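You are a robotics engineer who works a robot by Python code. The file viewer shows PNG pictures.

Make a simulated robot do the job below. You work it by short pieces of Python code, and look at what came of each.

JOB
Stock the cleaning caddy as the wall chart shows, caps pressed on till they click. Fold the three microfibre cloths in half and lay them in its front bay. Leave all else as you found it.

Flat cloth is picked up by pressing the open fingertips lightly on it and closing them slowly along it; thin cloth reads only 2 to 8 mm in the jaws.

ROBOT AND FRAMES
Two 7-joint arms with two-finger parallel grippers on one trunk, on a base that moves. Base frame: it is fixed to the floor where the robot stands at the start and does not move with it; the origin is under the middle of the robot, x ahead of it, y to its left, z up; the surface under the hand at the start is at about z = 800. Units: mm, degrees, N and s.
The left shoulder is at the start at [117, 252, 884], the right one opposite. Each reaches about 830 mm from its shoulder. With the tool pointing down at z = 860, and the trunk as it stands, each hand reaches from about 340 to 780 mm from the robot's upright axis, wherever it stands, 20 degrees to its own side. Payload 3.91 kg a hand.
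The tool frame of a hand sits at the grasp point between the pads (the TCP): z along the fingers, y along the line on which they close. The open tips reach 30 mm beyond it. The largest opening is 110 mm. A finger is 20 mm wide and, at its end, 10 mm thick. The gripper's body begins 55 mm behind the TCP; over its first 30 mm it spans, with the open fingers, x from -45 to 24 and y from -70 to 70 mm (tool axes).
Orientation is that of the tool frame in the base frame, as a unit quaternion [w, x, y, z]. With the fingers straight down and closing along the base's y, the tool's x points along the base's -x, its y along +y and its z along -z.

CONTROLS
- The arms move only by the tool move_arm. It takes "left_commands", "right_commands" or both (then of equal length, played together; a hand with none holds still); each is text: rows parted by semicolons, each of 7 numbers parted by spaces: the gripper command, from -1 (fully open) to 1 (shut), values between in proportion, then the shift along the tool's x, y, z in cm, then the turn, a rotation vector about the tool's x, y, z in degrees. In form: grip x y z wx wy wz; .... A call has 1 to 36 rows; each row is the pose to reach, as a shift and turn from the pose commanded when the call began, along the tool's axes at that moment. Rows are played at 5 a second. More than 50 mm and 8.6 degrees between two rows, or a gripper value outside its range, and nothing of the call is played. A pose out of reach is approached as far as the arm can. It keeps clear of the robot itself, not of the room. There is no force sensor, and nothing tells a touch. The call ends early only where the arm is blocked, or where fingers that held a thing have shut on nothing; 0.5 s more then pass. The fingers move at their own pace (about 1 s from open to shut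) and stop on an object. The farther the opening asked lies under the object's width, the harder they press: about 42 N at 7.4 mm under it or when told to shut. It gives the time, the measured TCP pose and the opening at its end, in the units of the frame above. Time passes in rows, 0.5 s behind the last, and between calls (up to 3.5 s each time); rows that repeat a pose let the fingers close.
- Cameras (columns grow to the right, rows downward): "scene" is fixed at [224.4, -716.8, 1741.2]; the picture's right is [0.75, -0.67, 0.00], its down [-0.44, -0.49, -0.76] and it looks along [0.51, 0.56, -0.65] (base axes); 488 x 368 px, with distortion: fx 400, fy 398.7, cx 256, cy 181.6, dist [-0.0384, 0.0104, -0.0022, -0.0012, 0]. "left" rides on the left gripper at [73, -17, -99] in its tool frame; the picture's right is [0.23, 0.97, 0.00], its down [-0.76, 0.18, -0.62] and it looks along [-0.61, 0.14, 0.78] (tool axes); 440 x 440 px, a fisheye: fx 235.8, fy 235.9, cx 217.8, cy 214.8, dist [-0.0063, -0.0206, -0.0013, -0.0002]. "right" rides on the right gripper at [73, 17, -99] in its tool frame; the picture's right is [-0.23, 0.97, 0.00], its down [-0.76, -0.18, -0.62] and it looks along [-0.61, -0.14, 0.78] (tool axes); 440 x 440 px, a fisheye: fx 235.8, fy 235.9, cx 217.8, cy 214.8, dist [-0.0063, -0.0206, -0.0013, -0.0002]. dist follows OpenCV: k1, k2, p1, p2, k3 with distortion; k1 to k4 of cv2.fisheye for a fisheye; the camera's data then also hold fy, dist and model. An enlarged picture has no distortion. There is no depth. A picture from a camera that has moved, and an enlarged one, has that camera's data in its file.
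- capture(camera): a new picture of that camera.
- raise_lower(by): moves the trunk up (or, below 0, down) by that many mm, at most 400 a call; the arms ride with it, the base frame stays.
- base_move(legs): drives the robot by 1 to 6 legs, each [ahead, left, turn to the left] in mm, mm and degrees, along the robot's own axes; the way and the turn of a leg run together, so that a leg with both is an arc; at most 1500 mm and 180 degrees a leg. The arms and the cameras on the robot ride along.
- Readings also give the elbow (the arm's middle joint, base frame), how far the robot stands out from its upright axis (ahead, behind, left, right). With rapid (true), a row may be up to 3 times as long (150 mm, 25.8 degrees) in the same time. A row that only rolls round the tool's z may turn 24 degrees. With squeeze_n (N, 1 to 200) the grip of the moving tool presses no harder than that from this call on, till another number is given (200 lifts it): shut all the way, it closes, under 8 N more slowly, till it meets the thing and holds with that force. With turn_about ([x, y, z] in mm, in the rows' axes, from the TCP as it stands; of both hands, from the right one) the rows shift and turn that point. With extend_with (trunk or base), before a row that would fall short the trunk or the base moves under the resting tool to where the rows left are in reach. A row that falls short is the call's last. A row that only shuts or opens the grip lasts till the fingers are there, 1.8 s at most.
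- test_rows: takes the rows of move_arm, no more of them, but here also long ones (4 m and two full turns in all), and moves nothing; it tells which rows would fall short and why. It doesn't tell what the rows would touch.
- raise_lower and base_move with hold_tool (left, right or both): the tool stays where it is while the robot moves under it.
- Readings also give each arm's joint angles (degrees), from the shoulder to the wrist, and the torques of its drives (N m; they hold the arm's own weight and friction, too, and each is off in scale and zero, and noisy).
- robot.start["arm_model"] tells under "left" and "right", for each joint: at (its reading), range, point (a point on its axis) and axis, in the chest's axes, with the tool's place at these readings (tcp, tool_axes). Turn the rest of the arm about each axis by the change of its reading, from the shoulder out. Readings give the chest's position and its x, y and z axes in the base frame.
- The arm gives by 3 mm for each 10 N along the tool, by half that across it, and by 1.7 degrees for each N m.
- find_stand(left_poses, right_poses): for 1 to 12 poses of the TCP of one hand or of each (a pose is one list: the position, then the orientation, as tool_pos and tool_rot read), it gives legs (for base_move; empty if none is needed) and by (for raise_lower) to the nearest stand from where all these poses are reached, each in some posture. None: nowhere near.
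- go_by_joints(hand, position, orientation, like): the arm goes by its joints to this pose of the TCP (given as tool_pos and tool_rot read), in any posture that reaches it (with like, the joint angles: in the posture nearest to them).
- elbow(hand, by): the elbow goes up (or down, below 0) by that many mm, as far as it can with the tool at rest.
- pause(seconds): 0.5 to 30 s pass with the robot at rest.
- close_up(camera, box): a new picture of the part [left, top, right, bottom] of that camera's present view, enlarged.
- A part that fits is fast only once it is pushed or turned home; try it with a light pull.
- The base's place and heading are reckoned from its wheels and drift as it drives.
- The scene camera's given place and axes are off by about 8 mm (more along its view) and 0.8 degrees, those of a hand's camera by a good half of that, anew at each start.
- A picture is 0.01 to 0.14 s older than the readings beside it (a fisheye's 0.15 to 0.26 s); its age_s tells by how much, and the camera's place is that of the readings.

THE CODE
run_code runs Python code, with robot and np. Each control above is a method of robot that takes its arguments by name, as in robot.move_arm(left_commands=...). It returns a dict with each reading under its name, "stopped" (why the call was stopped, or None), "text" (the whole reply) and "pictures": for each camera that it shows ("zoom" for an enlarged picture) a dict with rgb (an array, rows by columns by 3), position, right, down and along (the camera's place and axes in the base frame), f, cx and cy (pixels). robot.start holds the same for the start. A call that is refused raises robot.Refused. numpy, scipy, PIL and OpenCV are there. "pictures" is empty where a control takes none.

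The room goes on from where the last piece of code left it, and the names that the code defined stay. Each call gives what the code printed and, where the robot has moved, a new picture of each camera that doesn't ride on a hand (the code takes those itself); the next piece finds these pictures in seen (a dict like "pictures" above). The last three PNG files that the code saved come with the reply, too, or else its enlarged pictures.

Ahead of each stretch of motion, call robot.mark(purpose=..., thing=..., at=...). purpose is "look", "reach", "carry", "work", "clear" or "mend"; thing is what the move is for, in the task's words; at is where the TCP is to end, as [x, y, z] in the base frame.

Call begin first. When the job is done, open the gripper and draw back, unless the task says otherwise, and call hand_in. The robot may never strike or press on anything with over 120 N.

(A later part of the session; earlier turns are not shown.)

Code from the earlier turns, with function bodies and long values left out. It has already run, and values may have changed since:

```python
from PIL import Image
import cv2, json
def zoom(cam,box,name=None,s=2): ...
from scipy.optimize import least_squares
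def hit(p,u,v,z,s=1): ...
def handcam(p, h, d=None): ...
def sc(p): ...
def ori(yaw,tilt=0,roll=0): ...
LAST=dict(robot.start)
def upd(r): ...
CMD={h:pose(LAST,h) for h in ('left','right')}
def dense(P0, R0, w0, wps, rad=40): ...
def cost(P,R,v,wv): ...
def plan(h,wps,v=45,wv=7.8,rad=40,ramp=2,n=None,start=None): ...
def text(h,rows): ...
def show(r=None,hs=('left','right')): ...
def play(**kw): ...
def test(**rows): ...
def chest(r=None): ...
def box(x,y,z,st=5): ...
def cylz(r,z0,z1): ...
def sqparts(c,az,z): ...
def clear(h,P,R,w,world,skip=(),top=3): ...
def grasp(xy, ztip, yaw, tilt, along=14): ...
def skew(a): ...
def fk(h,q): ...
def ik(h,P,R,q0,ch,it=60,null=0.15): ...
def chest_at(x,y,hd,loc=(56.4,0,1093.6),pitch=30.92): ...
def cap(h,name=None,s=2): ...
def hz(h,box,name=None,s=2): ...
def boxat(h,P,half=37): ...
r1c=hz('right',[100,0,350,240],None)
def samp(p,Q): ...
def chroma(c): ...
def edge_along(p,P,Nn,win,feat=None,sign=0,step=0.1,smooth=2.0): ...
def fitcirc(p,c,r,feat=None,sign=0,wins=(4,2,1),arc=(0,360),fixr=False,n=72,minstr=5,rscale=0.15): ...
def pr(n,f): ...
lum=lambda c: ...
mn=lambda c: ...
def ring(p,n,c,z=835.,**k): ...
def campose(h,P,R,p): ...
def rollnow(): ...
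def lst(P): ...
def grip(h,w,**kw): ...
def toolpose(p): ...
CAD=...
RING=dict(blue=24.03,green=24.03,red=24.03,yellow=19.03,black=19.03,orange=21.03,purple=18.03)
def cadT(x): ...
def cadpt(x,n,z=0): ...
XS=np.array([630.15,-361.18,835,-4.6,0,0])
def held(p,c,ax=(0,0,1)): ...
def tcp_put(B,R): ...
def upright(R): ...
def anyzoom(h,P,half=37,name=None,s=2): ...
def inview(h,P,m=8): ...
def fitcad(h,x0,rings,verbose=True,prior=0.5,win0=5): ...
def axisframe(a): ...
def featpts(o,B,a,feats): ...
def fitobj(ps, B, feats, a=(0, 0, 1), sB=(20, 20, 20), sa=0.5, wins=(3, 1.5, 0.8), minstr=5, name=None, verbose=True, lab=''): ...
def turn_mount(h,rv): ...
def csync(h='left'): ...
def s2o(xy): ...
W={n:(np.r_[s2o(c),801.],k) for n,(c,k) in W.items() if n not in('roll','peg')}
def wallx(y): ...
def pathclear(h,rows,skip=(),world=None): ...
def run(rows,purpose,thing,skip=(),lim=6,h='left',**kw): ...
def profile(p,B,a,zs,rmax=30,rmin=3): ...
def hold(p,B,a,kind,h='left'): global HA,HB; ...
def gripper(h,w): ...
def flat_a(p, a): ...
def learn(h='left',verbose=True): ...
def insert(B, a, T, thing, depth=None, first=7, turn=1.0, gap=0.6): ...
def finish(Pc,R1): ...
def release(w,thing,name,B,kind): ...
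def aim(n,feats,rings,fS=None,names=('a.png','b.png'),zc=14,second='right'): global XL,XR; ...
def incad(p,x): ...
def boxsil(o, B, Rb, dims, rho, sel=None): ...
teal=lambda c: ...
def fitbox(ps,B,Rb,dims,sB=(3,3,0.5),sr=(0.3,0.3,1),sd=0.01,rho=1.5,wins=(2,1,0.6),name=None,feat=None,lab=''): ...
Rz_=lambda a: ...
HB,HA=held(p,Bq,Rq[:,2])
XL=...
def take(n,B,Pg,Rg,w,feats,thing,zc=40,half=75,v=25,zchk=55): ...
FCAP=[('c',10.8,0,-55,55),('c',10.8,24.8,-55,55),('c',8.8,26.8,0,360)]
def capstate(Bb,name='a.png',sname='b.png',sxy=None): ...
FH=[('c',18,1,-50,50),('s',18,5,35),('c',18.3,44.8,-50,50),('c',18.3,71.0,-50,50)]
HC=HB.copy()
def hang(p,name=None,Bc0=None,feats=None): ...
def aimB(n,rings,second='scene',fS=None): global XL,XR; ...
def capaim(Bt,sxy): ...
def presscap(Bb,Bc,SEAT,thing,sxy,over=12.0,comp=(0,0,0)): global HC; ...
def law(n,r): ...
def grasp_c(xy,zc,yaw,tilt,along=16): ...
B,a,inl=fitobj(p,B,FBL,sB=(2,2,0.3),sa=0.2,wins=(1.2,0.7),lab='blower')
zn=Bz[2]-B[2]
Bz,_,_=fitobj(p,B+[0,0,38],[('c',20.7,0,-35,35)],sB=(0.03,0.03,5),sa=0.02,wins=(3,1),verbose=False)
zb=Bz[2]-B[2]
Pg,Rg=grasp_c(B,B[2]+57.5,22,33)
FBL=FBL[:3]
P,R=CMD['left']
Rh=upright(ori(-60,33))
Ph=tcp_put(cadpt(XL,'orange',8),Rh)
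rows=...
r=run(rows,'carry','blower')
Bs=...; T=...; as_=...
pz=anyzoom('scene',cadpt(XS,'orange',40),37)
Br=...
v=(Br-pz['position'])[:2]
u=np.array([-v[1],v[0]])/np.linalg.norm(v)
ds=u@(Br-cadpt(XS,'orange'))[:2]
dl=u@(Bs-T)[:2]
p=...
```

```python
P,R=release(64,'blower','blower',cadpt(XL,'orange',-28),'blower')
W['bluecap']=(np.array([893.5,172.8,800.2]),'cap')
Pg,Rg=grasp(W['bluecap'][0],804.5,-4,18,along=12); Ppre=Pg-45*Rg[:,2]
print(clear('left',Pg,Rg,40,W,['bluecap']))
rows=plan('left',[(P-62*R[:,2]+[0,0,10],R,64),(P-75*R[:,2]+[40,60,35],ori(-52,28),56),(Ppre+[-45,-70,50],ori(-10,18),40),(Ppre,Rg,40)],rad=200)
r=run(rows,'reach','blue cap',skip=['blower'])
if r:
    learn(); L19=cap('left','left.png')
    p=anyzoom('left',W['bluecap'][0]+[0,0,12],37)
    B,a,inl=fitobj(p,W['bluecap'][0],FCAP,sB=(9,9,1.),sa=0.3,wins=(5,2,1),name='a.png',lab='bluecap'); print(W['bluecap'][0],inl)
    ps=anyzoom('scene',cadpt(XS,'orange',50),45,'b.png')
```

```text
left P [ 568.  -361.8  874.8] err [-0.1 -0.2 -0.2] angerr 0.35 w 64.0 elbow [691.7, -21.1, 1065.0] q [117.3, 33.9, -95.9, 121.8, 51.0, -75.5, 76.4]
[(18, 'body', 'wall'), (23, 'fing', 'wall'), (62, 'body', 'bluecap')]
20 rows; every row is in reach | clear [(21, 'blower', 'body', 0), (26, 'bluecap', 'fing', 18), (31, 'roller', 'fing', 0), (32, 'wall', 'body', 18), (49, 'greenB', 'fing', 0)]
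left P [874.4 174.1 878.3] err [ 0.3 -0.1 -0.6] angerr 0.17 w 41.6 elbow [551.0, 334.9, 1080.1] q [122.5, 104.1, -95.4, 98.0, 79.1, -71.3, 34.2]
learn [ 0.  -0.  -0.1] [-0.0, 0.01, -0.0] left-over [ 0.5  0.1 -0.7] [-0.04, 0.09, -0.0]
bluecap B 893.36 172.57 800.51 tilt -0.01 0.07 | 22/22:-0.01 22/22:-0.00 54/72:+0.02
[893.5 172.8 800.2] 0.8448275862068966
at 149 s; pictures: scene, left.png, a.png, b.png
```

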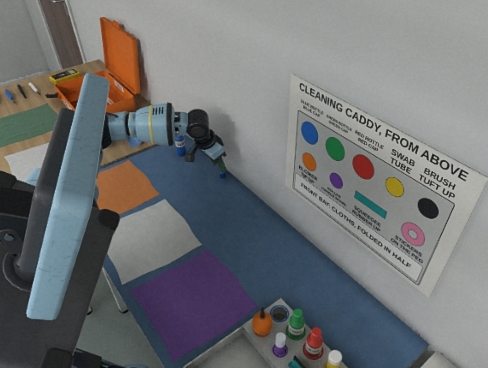

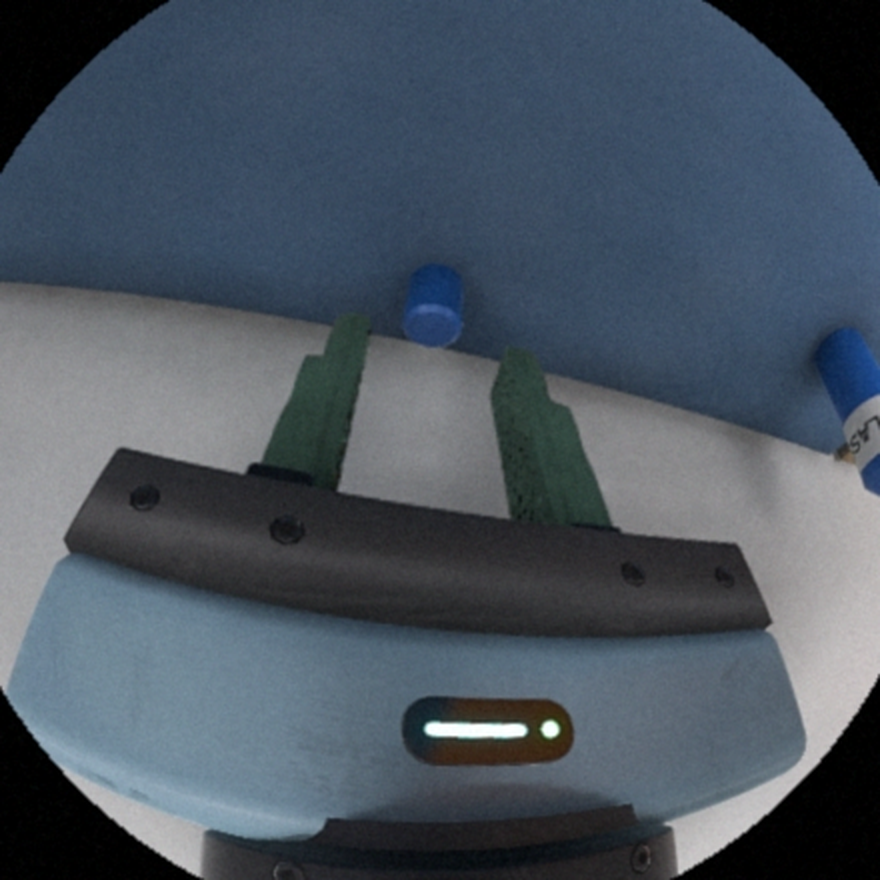

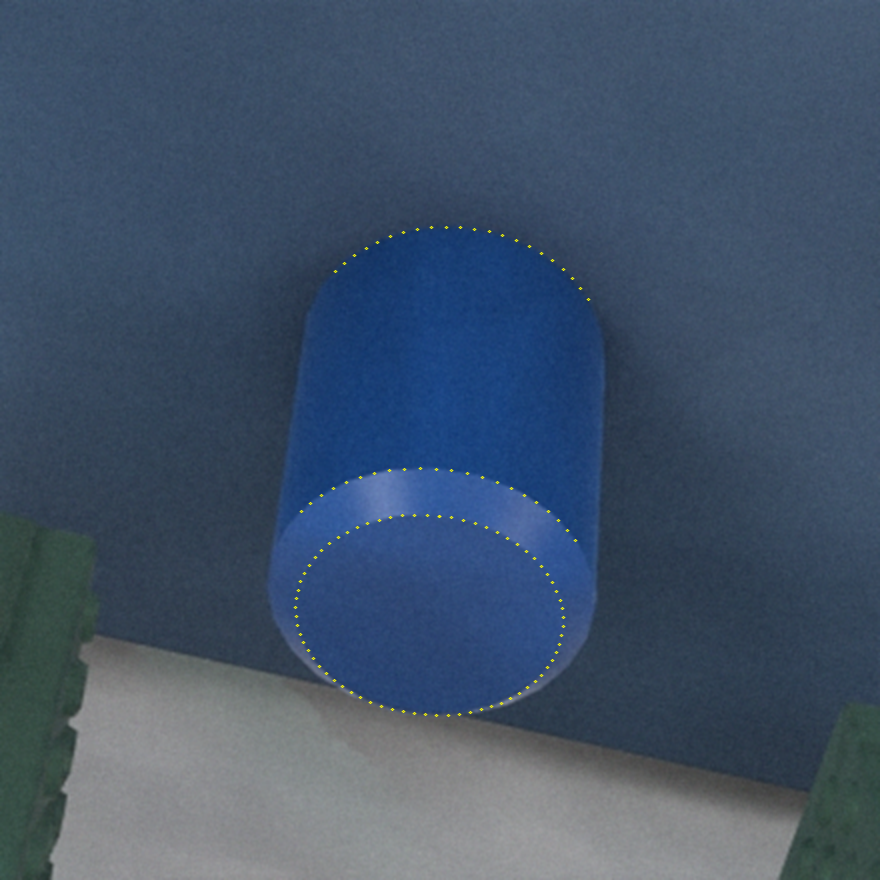

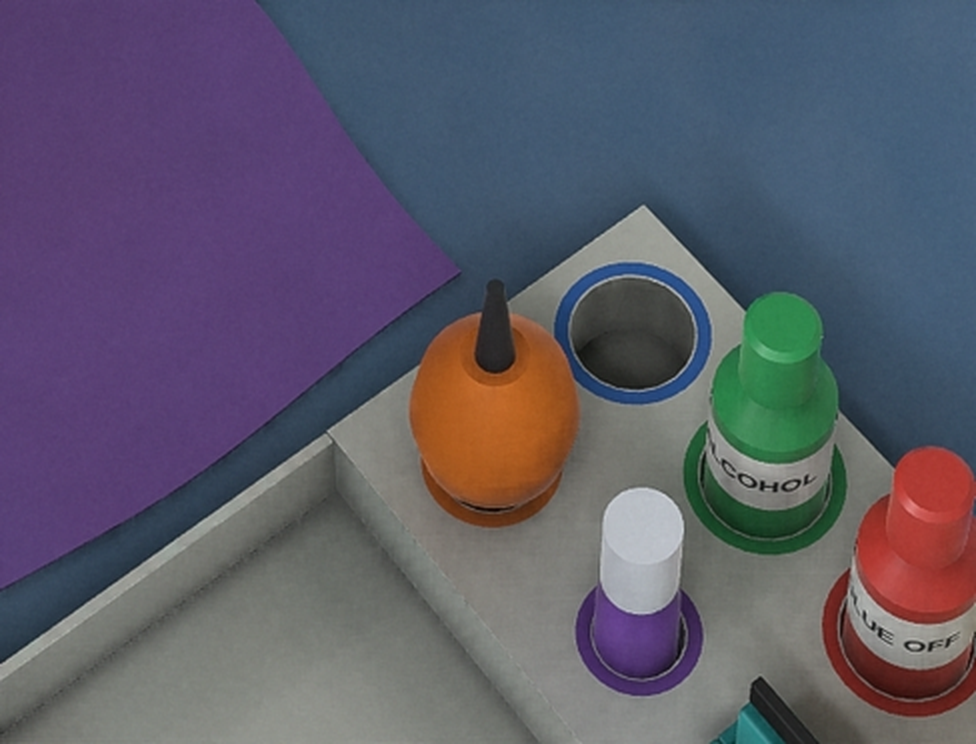

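```python
print('wall foot',hit(p,100,636,800.5,2),hit(p,800,792,800.5,2),wallx(172))
Bq_,aq_,_=fitobj(ps,cadpt(XS,'orange',-29),[('c',5.7,88.8,-80,80),('c',10,88.8,-80,80),('c',25,57.5,70,110),('c',25,57.5,-110,-70)],sB=(0.4,0.4,3),sa=0.5,lab='blower in hole')
Bq_,aq_,_=fitobj(ps,cadpt(XS,'green',-29),FH[2:]+[('s',18.3,48,68)],sB=(1,1,3),sa=0.5,lab='green bottle in hole')
Bcq,_,_=fitobj(ps,Bq_+87*aq_,FCAP,sB=(0.3,0.3,3),sa=0.5,lab='its cap'); print(Bcq-Bq_)
wx=hit(p,100,636,800.5,2)[0]
if wx>922:
    Pg,Rg=grasp(B,B[2]+4.0,-4,18,along=12)
    B2=take('bluecap',B,Pg,Rg,36,FCAP,'blue cap',zc=13,half=42,v=20,zchk=15)
    if B2 is not None:
        P,R=CMD['left']; Bt=np.array([867.0,388.5,800.]);
        Rh=upright(ori(15,18)); Ph=tcp_put(Bt+[0,0,107+8],Rh)
        rows=plan('left',[(P+[-8,0,70],R,0),(Ph+[0,-50,28],Rh,0),(Ph+[0,0,14],Rh,0),(Ph,Rh,0)],rad=200)
        r=run(rows,'carry','blue cap',lim=5)
        if r: Bb,Bc,SEAT,ps=capaim(Bt,(856,396))
```

```text
wall foot [926.1 148.3 800.5] [931.5 208.3 800.5] 930.63
blower in hole B 569.85 -362.33 804.63 tilt 0.14 -0.07 | 32/32:+0.11 30/32:-0.15 7/8:-0.11 3/8:-0.38
green bottle in hole B 625.33 -421.35 805.44 tilt -0.06 0.13 | 20/20:+0.01 20/20:-0.02 15/32:+0.00
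its cap B 625.15 -421.05 892.25 tilt 0.13 0.19 | 15/22:+0.03 21/22:+0.04 31/72:-0.01
[-0.2  0.3 86.8]
5 rows; every row is in reach | clear [(18, 'wall', 'body', 3), (62, 'bluecap', 'body', 4)]
left P [887.6 172.5 835.9] err [-0.2 -0.5 -0.2] angerr 0.17 w 35.6 elbow [567.0, 325.0, 1079.9] q [119.0, 100.8, -100.0, 93.6, 79.4, -63.2, 34.5]
bluecap B 894.02 171.43 800.16 tilt -0.02 0.19 | 22/22:-0.01 22/22:+0.00 67/72:+0.00
in tool [ 0.4 -0.7 21.7] 0.9568965517241379
left P [887.7 172.6 835.8] err [-0.1 -0.4 -0.3] angerr 0.17 w 20.4 elbow [567.0, 325.0, 1079.9] q [119.0, 100.8, -100.0, 93.6, 79.4, -63.2, 34.5]
learn [-0. -0. -0.] [0.0, 0.01, -0.0] left-over [ 0.  -0.3 -0.2] [-0.01, 0.17, 0.01]
bluecap B 893.79 171.87 800.80 tilt -0.03 0.32 | 22/22:-0.01 19/22:-0.01 68/72:+0.01
[ 5.  -0.3 35.2] [-0.3061, 0.0051, -0.952]
11 rows; every row is in reach | clear [(9, 'blueB', 'held', 9), (19, 'wall', 'body', 0)]
left P [861.4 387.4 950.3] err [0.2 0.3 0.2] angerr 0.22 w 20.4 elbow [502.2, 362.0, 1074.9] q [127.7, 113.9, -84.2, 76.1, 78.5, -84.2, 18.5]
learn [0. 0. 0.] [-0.0, -0.01, -0.0] left-over [0.3 0.5 0.2] [-0.2, -0.15, 0.02]
bottle B 867.28 388.60 800.12 tilt -0.15 0.32 | 2/18:+0.07 42/50:-0.03 7/9:+0.19 7/9:+0.15 28/28:-0.01 20/20:+0.02 20/20:+0.01
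cap B 867.44 388.88 915.20 tilt -0.17 0.19 | 20/22:-0.00 0/22:+9.00
cap - seat [ 0.4 -0.2 28.3] cap lean [-0.16, 0.2] 0.8181818181818182
at 153 s; pictures: scene, c.png, a.png, b.png
```

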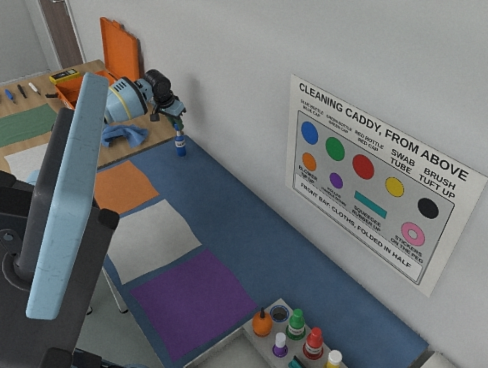

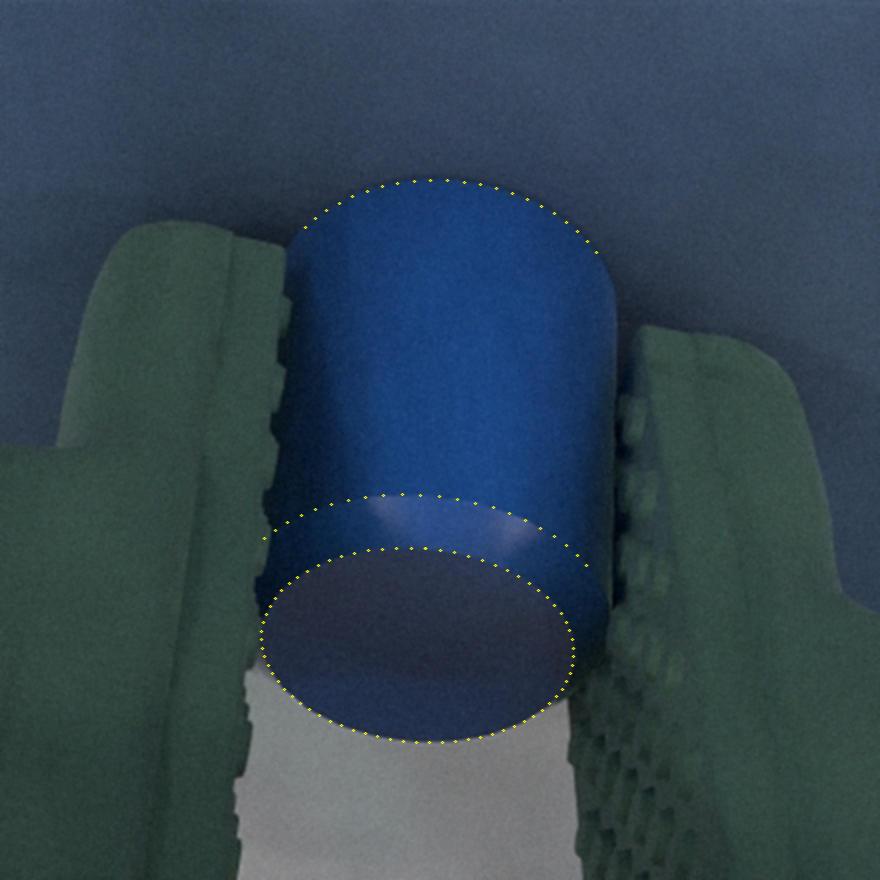

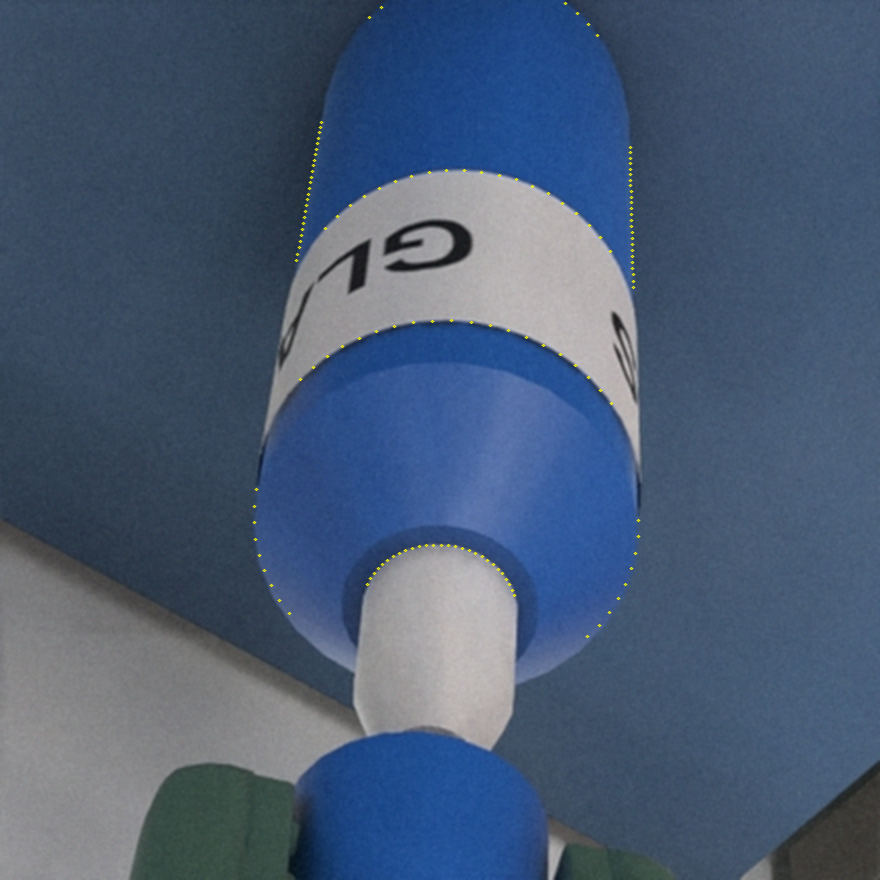

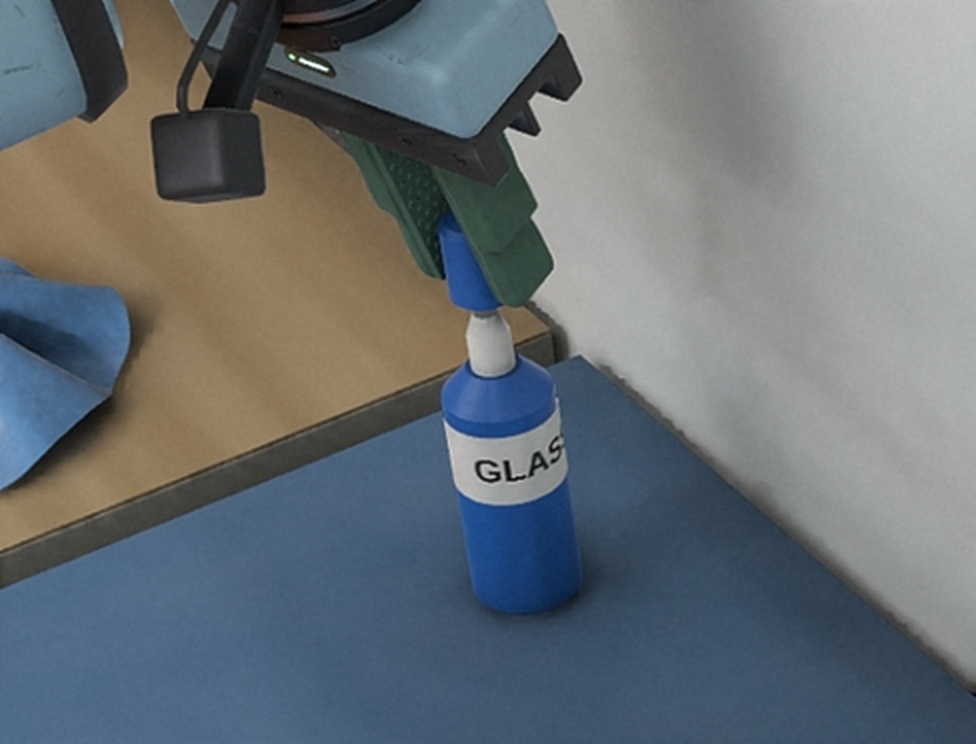

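```python
p,Bn,a=presscap(Bb,Bc,SEAT,'blue cap',(856,396),over=11.5,comp=1.9*np.array([np.cos(np.radians(15)),np.sin(np.radians(15)),0]))
```

```text
left P [860.7 386.7 923. ] err [-1.9 -1.1 12.7] angerr 0.83 w 20.4 elbow [498.0, 364.0, 1067.9] q [129.3, 114.7, -89.9, 76.7, 78.8, -79.2, 19.3]
torque change [ -4.3   0.1 -11.7  -0.1   1.1  -1.2   0. ] TCP above seat 1.2
left P [860.9 387.1 932.6] err [ 0.1 -0.2 -0.2] angerr 0.16 w 20.4 elbow [498.9, 362.9, 1071.0] q [128.2, 114.4, -87.4, 76.7, 78.7, -81.6, 19.1]
TCP above seat 10.8
cap B 866.78 388.96 897.31 tilt 0.51 0.10 | 22/22:+0.02 17/22:-0.02
bottle B 866.23 389.52 809.31 tilt 0.89 -0.05 | 20/20:+0.01 48/50:-0.00 20/20:-0.02 20/20:+0.00
   axis by cap and foot [0.36, -0.37] length 88.0
bottle moved [-1.1  0.9  9.2]
at 157 s; pictures: scene, c.png, b.png, a.png
```

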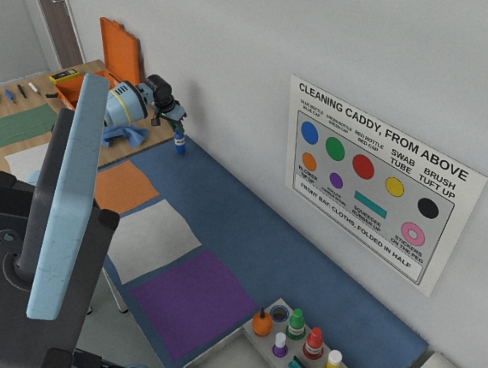

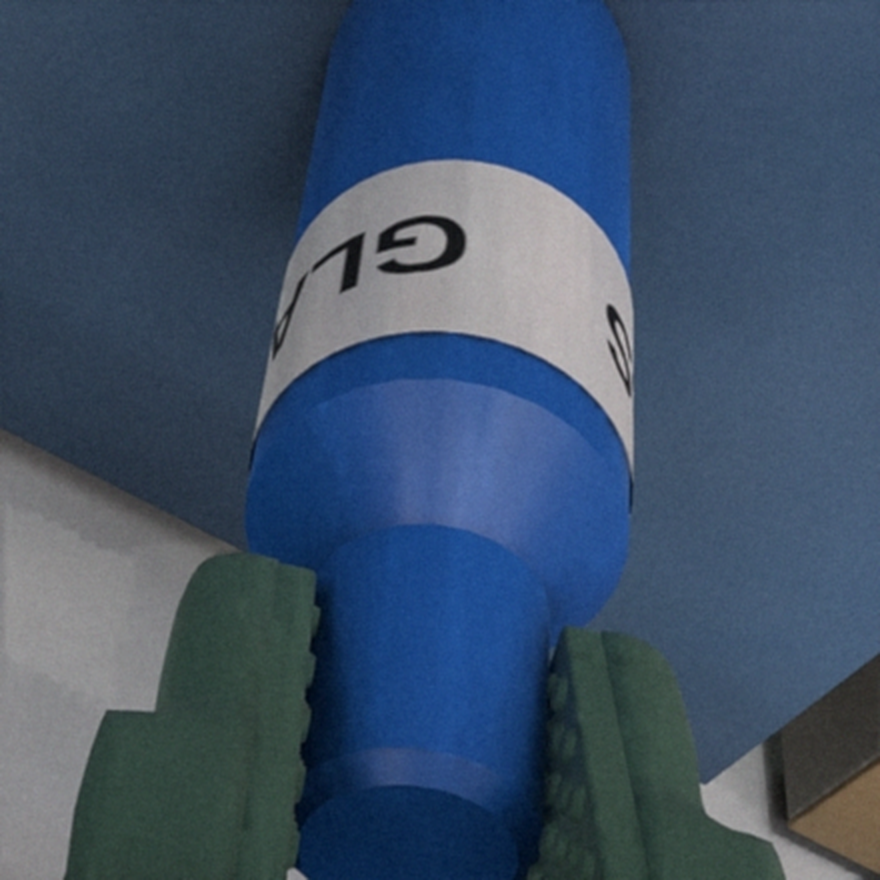

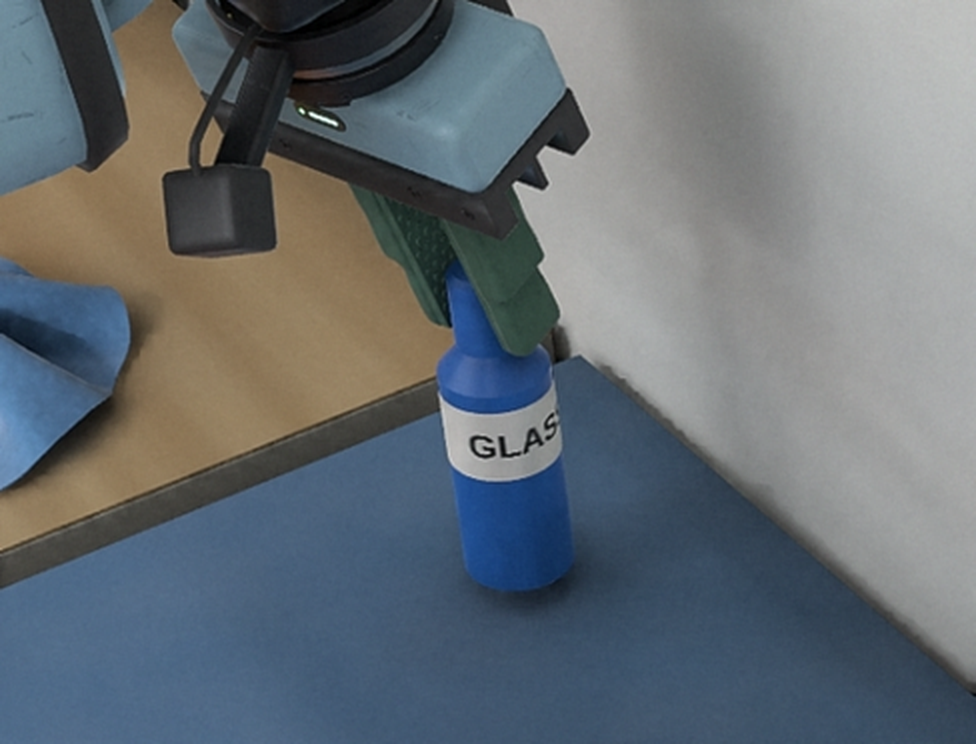

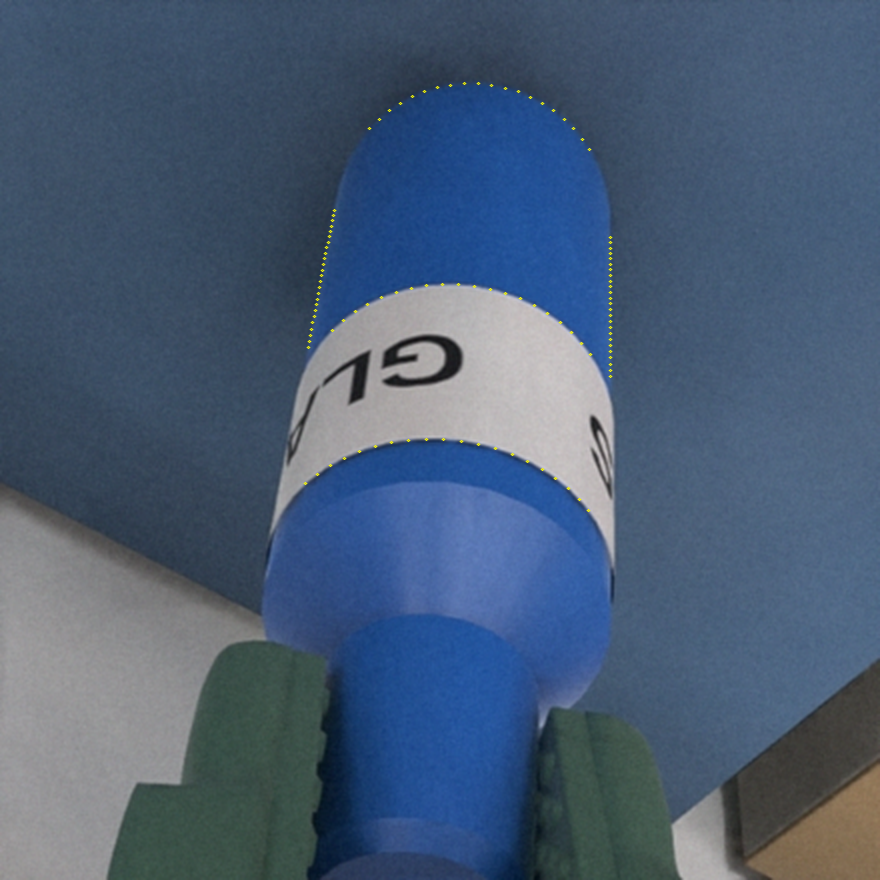

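```python
def hang(p,name=None,Bc0=None,feats=None):
    Bc,ac,_=fitobj(p,p['P']+p['R']@HC,FCAP[:2],a=p['R']@HA,sB=(1,1,0.5),sa=1,wins=(2,0.8),lab='cap')
    Bn,an,_=fitobj(p,Bc-87*(p['R']@HA),feats or FH,a=p['R']@HA,sB=(4,4,0.4),sa=1,wins=(3,1.5,0.8),lab='bottle',name=name)
    a=(Bc-Bn)/np.linalg.norm(Bc-Bn); print('   axis by cap and foot',np.round(np.degrees(a[:2]),2).tolist(),'length %.1f'%np.linalg.norm(Bc-Bn))
    return Bn,a
Bn,a=hang(p)
hold(p,Bn,a,'capped'); W.pop('blueB')
P,R=CMD['left']
Rh=upright(ori(-62,18)); Ph=tcp_put(cadpt(XL,'blue',8),Rh)
rows=plan('left',[(P+[-6,-12,45],R,0),((785,-20,995),upright(ori(-18,18)),0),(Ph+[14,45,32],Rh,0),(Ph+[0,0,18],Rh,0),(Ph,Rh,0)],rad=200,v=42)
r=run(rows,'carry','blue bottle')
if r: Bs,as_,T=aimB('blue',['blue','green','purple','orange'])
```

```text
cap B 866.78 388.96 897.31 tilt 0.51 0.10 | 22/22:+0.02 17/22:-0.02
bottle B 865.98 389.41 810.07 tilt 0.73 -0.12 | 20/20:+0.04 48/50:-0.06 20/20:-0.02 20/20:+0.01
   axis by cap and foot [0.53, -0.3] length 87.2
24 rows; every row is in reach | clear [(17, 'blower', 'held', 21), (22, 'greenB', 'held', 21), (57, 'wall', 'body', 0)]
left P [ 629.2 -363.2  965.6] err [-0.  -0.6 -0.2] angerr 0.12 w 20.4 elbow [693.0, -18.0, 1106.9] q [125.1, 34.5, -84.4, 104.5, 81.3, -85.1, 50.6]
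learn [-0. -0. -0.] [0.0, -0.0, -0.0] left-over [-0.3 -0.5 -0. ] [-0.06, 0.05, 0.01]
  blue 631.02 -367.51 835.60 r 24.15 n 70 rms 0.06
  green 625.39 -427.33 835.60 r 24.14 n 42 rms 0.04
  purple 564.27 -434.66 835.61 r 18.15 n 53 rms 0.05
  orange 570.54 -367.84 835.61 r 21.16 n 39 rms 0.03
left caddy [630.82, -367.18, 836.24, -5.37, 0.01, -0.06] rms 0.07 ['blue', 'green', 'purple', 'orange']
cap B 631.62 -368.65 930.75 tilt 0.07 0.13 | 22/22:-0.01 0/22:+9.00
bottle B 631.40 -368.64 843.66 tilt 0.25 -0.19 | 20/20:+0.02 34/50:-0.02 20/20:-0.03 20/20:+0.02
   axis by cap and foot [0.15, -0.01] length 87.1
left says [ 0.6 -1.5  7.4]
second B 629.92 -363.62 842.40 tilt 0.04 0.13 | 22/24:+0.00 39/56:+0.06
scene says [-0.2 -2.4  7.4] across [-0.66, 0.75] -1.69 left -1.48 lean across 0.07 left -0.10
at 162 s; pictures: scene, a.png, b.png
```

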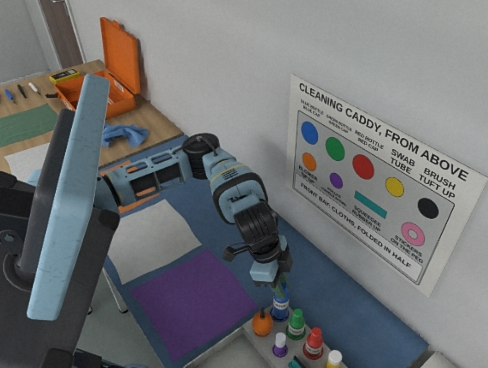

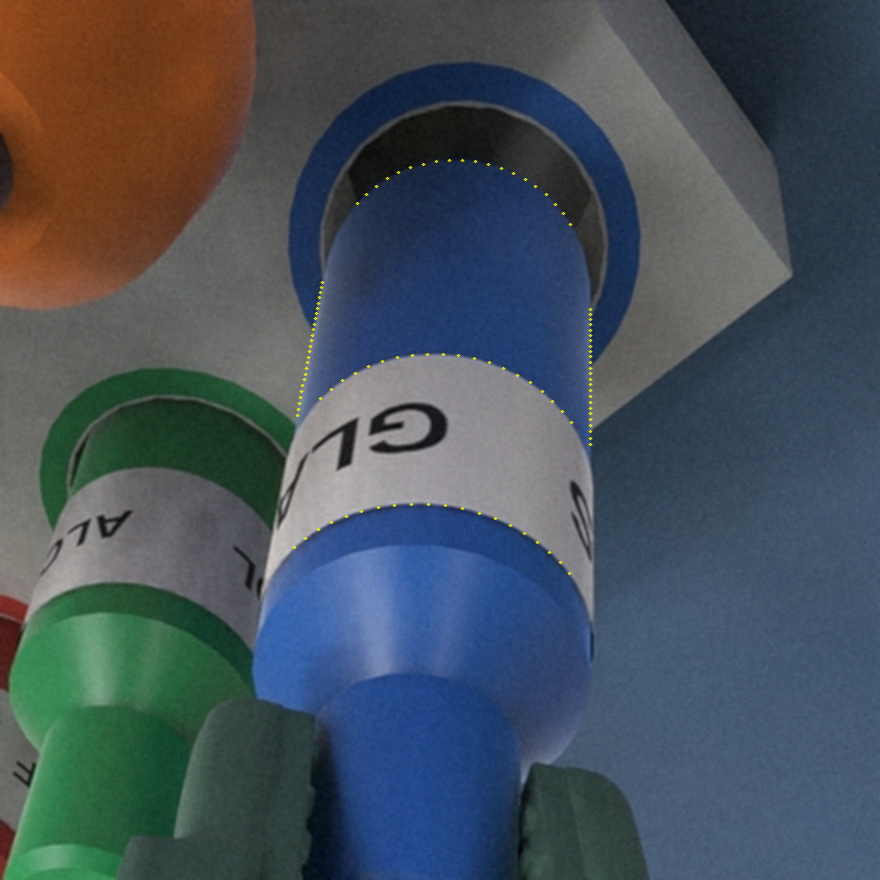

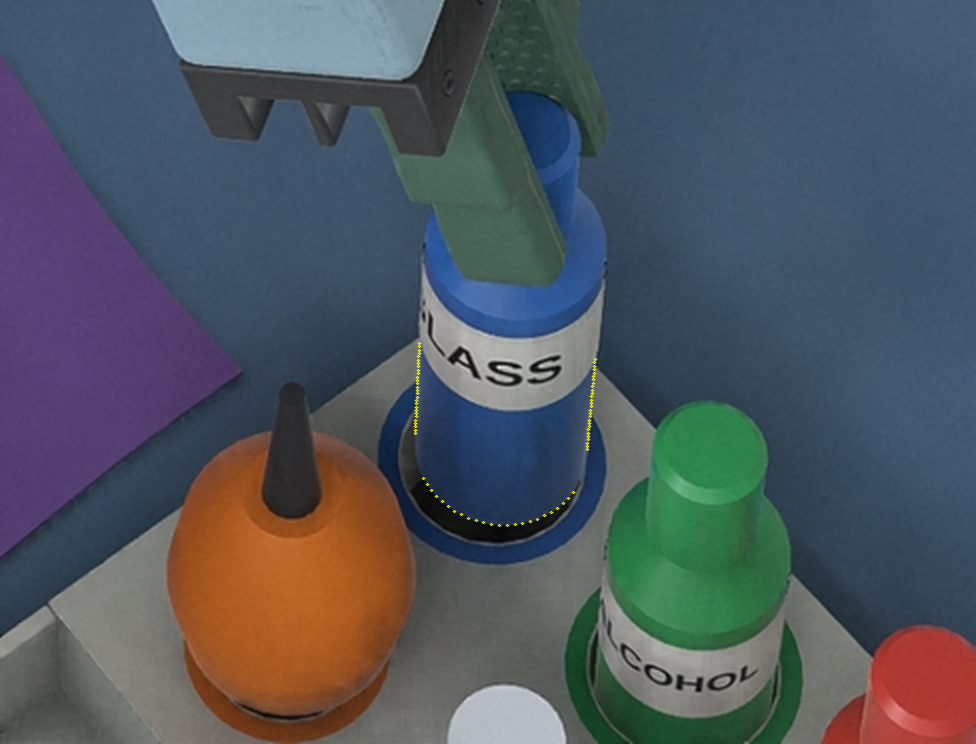

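```python
Pc,R1,e,t=insert(Bs+[0.05,-0.1,0],as_,T,'blue bottle',turn=0.5,gap=1.0)
if e[2]<1.5 and t<1.2:
    finish(Pc,R1); e=np.array(LAST['left_tool_pos'])-Pc
    if e[2]<2:
        P,R=release(36,'blue bottle','blueB',cadpt(XL,'blue',-30),'capped')
ps=anyzoom('scene',cadpt(XS,'blue',40),45,'b.png')
L20=cap('left','left.png'); R20=cap('right','right.png')
```

```text
left P [ 628.6 -361.3  951.1] err [ 0.2 -0.2 -0.3] angerr 0.17 w 20.4 elbow [694.1, -16.0, 1098.9] q [123.6, 34.9, -85.0, 105.4, 79.8, -84.0, 51.1]
entry err [-0.1 -0.1 -0.3] 0.16 [20.36, -0.03, 10.46, -0.55, -0.14, 0.19, 0.03]
left P [ 628.8 -361.7  930.7] err [ 0.4 -0.6  1.3] angerr 0.24 w 20.4 elbow [694.1, -15.0, 1088.0] q [121.4, 35.1, -85.9, 105.8, 77.5, -82.5, 51.5]
[17.65, 0.89, 9.17, 0.3, -0.26, 0.31, 0.01]
left P [ 628.6 -361.6  928.5] err [ 0.2 -0.5 -0.9] angerr 0.24 w 36.4 elbow [694.0, -15.1, 1086.9] q [121.3, 35.1, -86.0, 105.9, 77.2, -82.3, 51.6]
at 165 s; pictures: scene, b.png, left.png, right.png
```

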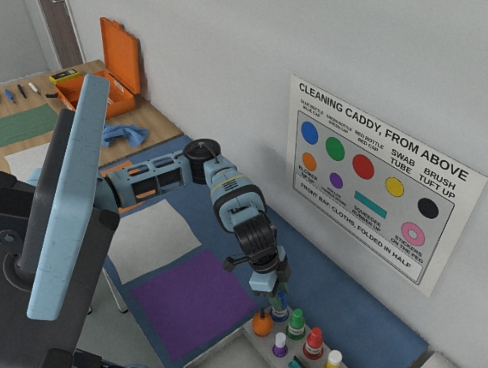

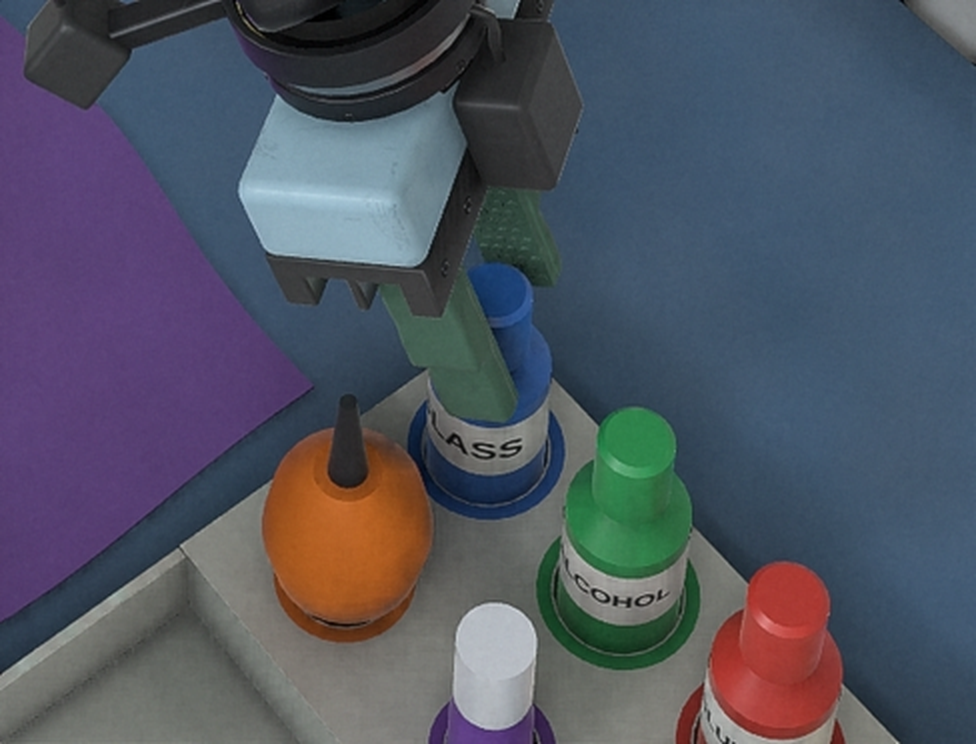

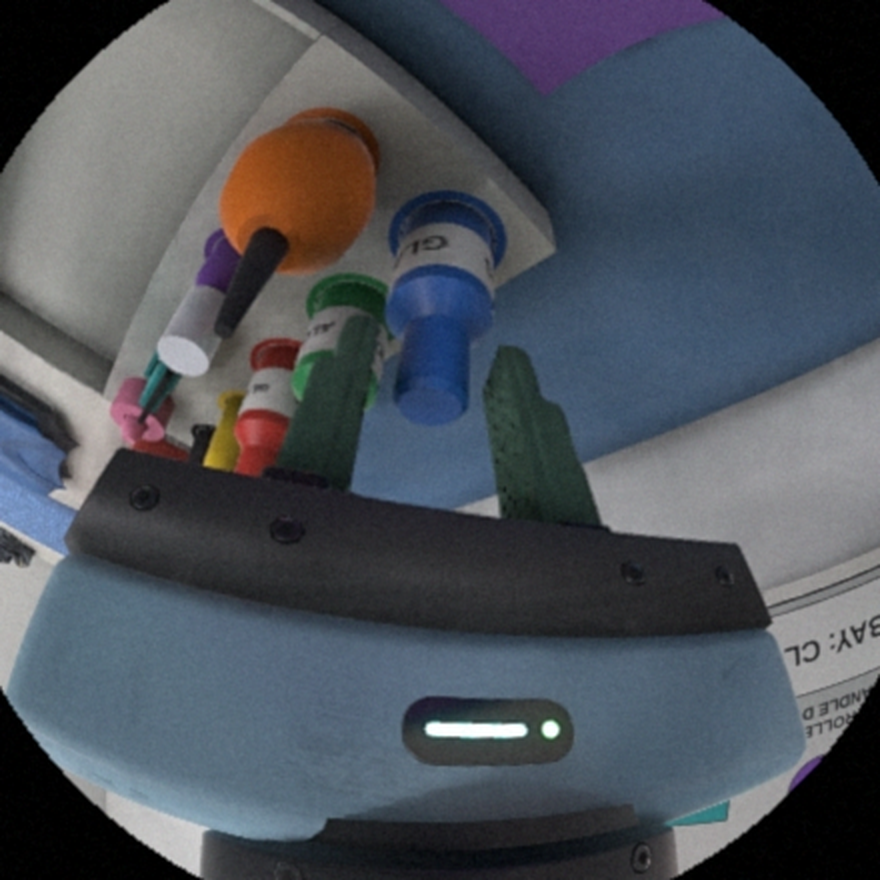

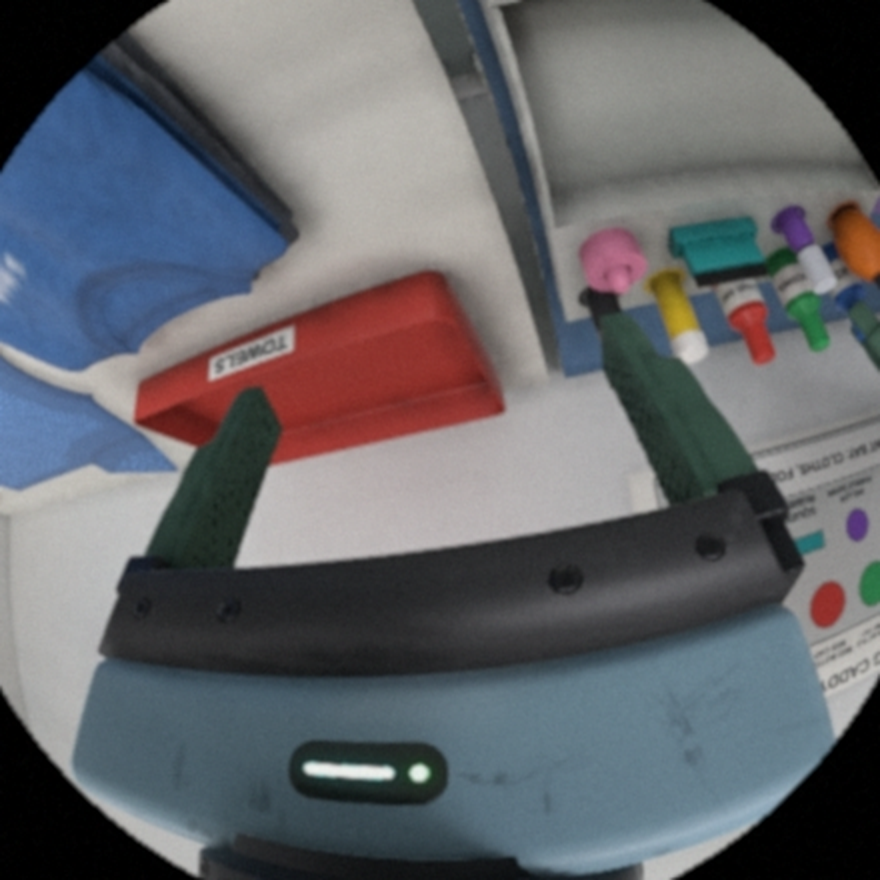

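```python
p=handcam(r1c['raw'],'right')
D=[]
for n in ('yellow','black','orange','red'):
    f=fitcirc(p,cadpt(np.array([634,-361,835,-5.3,0,0]),n),RING[n],feat=mn,sign=1,wins=(5,2,1),minstr=12)
    if f is not None and f['n']>25: pr(n,f); o=np.array(p['position']); d=f['E']-o; D.append((n,o,d/np.linalg.norm(d,axis=1)[:,None]))
def res(x):
    o0,R=cadT(x); out=[]
    for n,o,d in D:
        ol=R.T@(o-o0); dl=d@R; Q=ol+dl*(-ol[2]/dl[:,2])[:,None]; out.append((np.hypot(Q[:,0]-CAD[n][0],Q[:,1]-CAD[n][1])-RING[n])/0.2)
    return np.r_[np.concatenate(out),x[4:6]*10]
x=least_squares(res,[634,-361,835,-5.3,0,0],loss='soft_l1').x; print(x)
def topview(p,x0,x1,y0,y1,z,k=3,grid=50):
    # picture seen from above: x up, y to the left
    xs=np.arange(x1,x0,-1/k); ys=np.arange(y1,y0,-1/k); Q=np.stack([*np.meshgrid(xs,ys,indexing='ij'),np.full((len(xs),len(ys)),float(z))],-1)
    c,ok=samp(p,Q); ok&=((Q-p['position'])@np.array(p['along']))>0; im=(c*ok[...,None]).astype(np.uint8).copy()
    for gx in np.arange(np.ceil(x0/grid)*grid,x1,grid):
        i=int((x1-gx)*k); cv2.putText(im,'%d'%gx,(2,i-2),0,0.45,(255,255,0))
        for gy in np.arange(np.ceil(y0/grid)*grid,y1,grid): cv2.drawMarker(im,(int((y1-gy)*k),i),(255,255,0),cv2.MARKER_CROSS,7,1)
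    for gy in np.arange(np.ceil(y0/grid)*grid,y1,grid): cv2.putText(im,'%d'%gy,(int((y1-gy)*k)+2,12),0,0.45,(255,255,0))
    return im
Image.fromarray(topview(incad(p,x),-275,-60,-290,50,0,4)).save('a.png')
zs=sc(zoom('scene',[60,150,280,368]))
Image.fromarray(topview(zs,340,720,-330,540,801,1.6)).save('b.png')
```

```text
black 612.69 -598.64 835.00 r 18.54 n 41 rms 0.21
orange 573.58 -363.74 835.00 r 20.83 n 70 rms 0.20
red 623.02 -482.29 835.00 r 23.81 n 39 rms 0.21
[ 634.6 -363.1  833.5   -5.1   -0.1    0.2]
at 165 s; pictures: a.png, b.png
```

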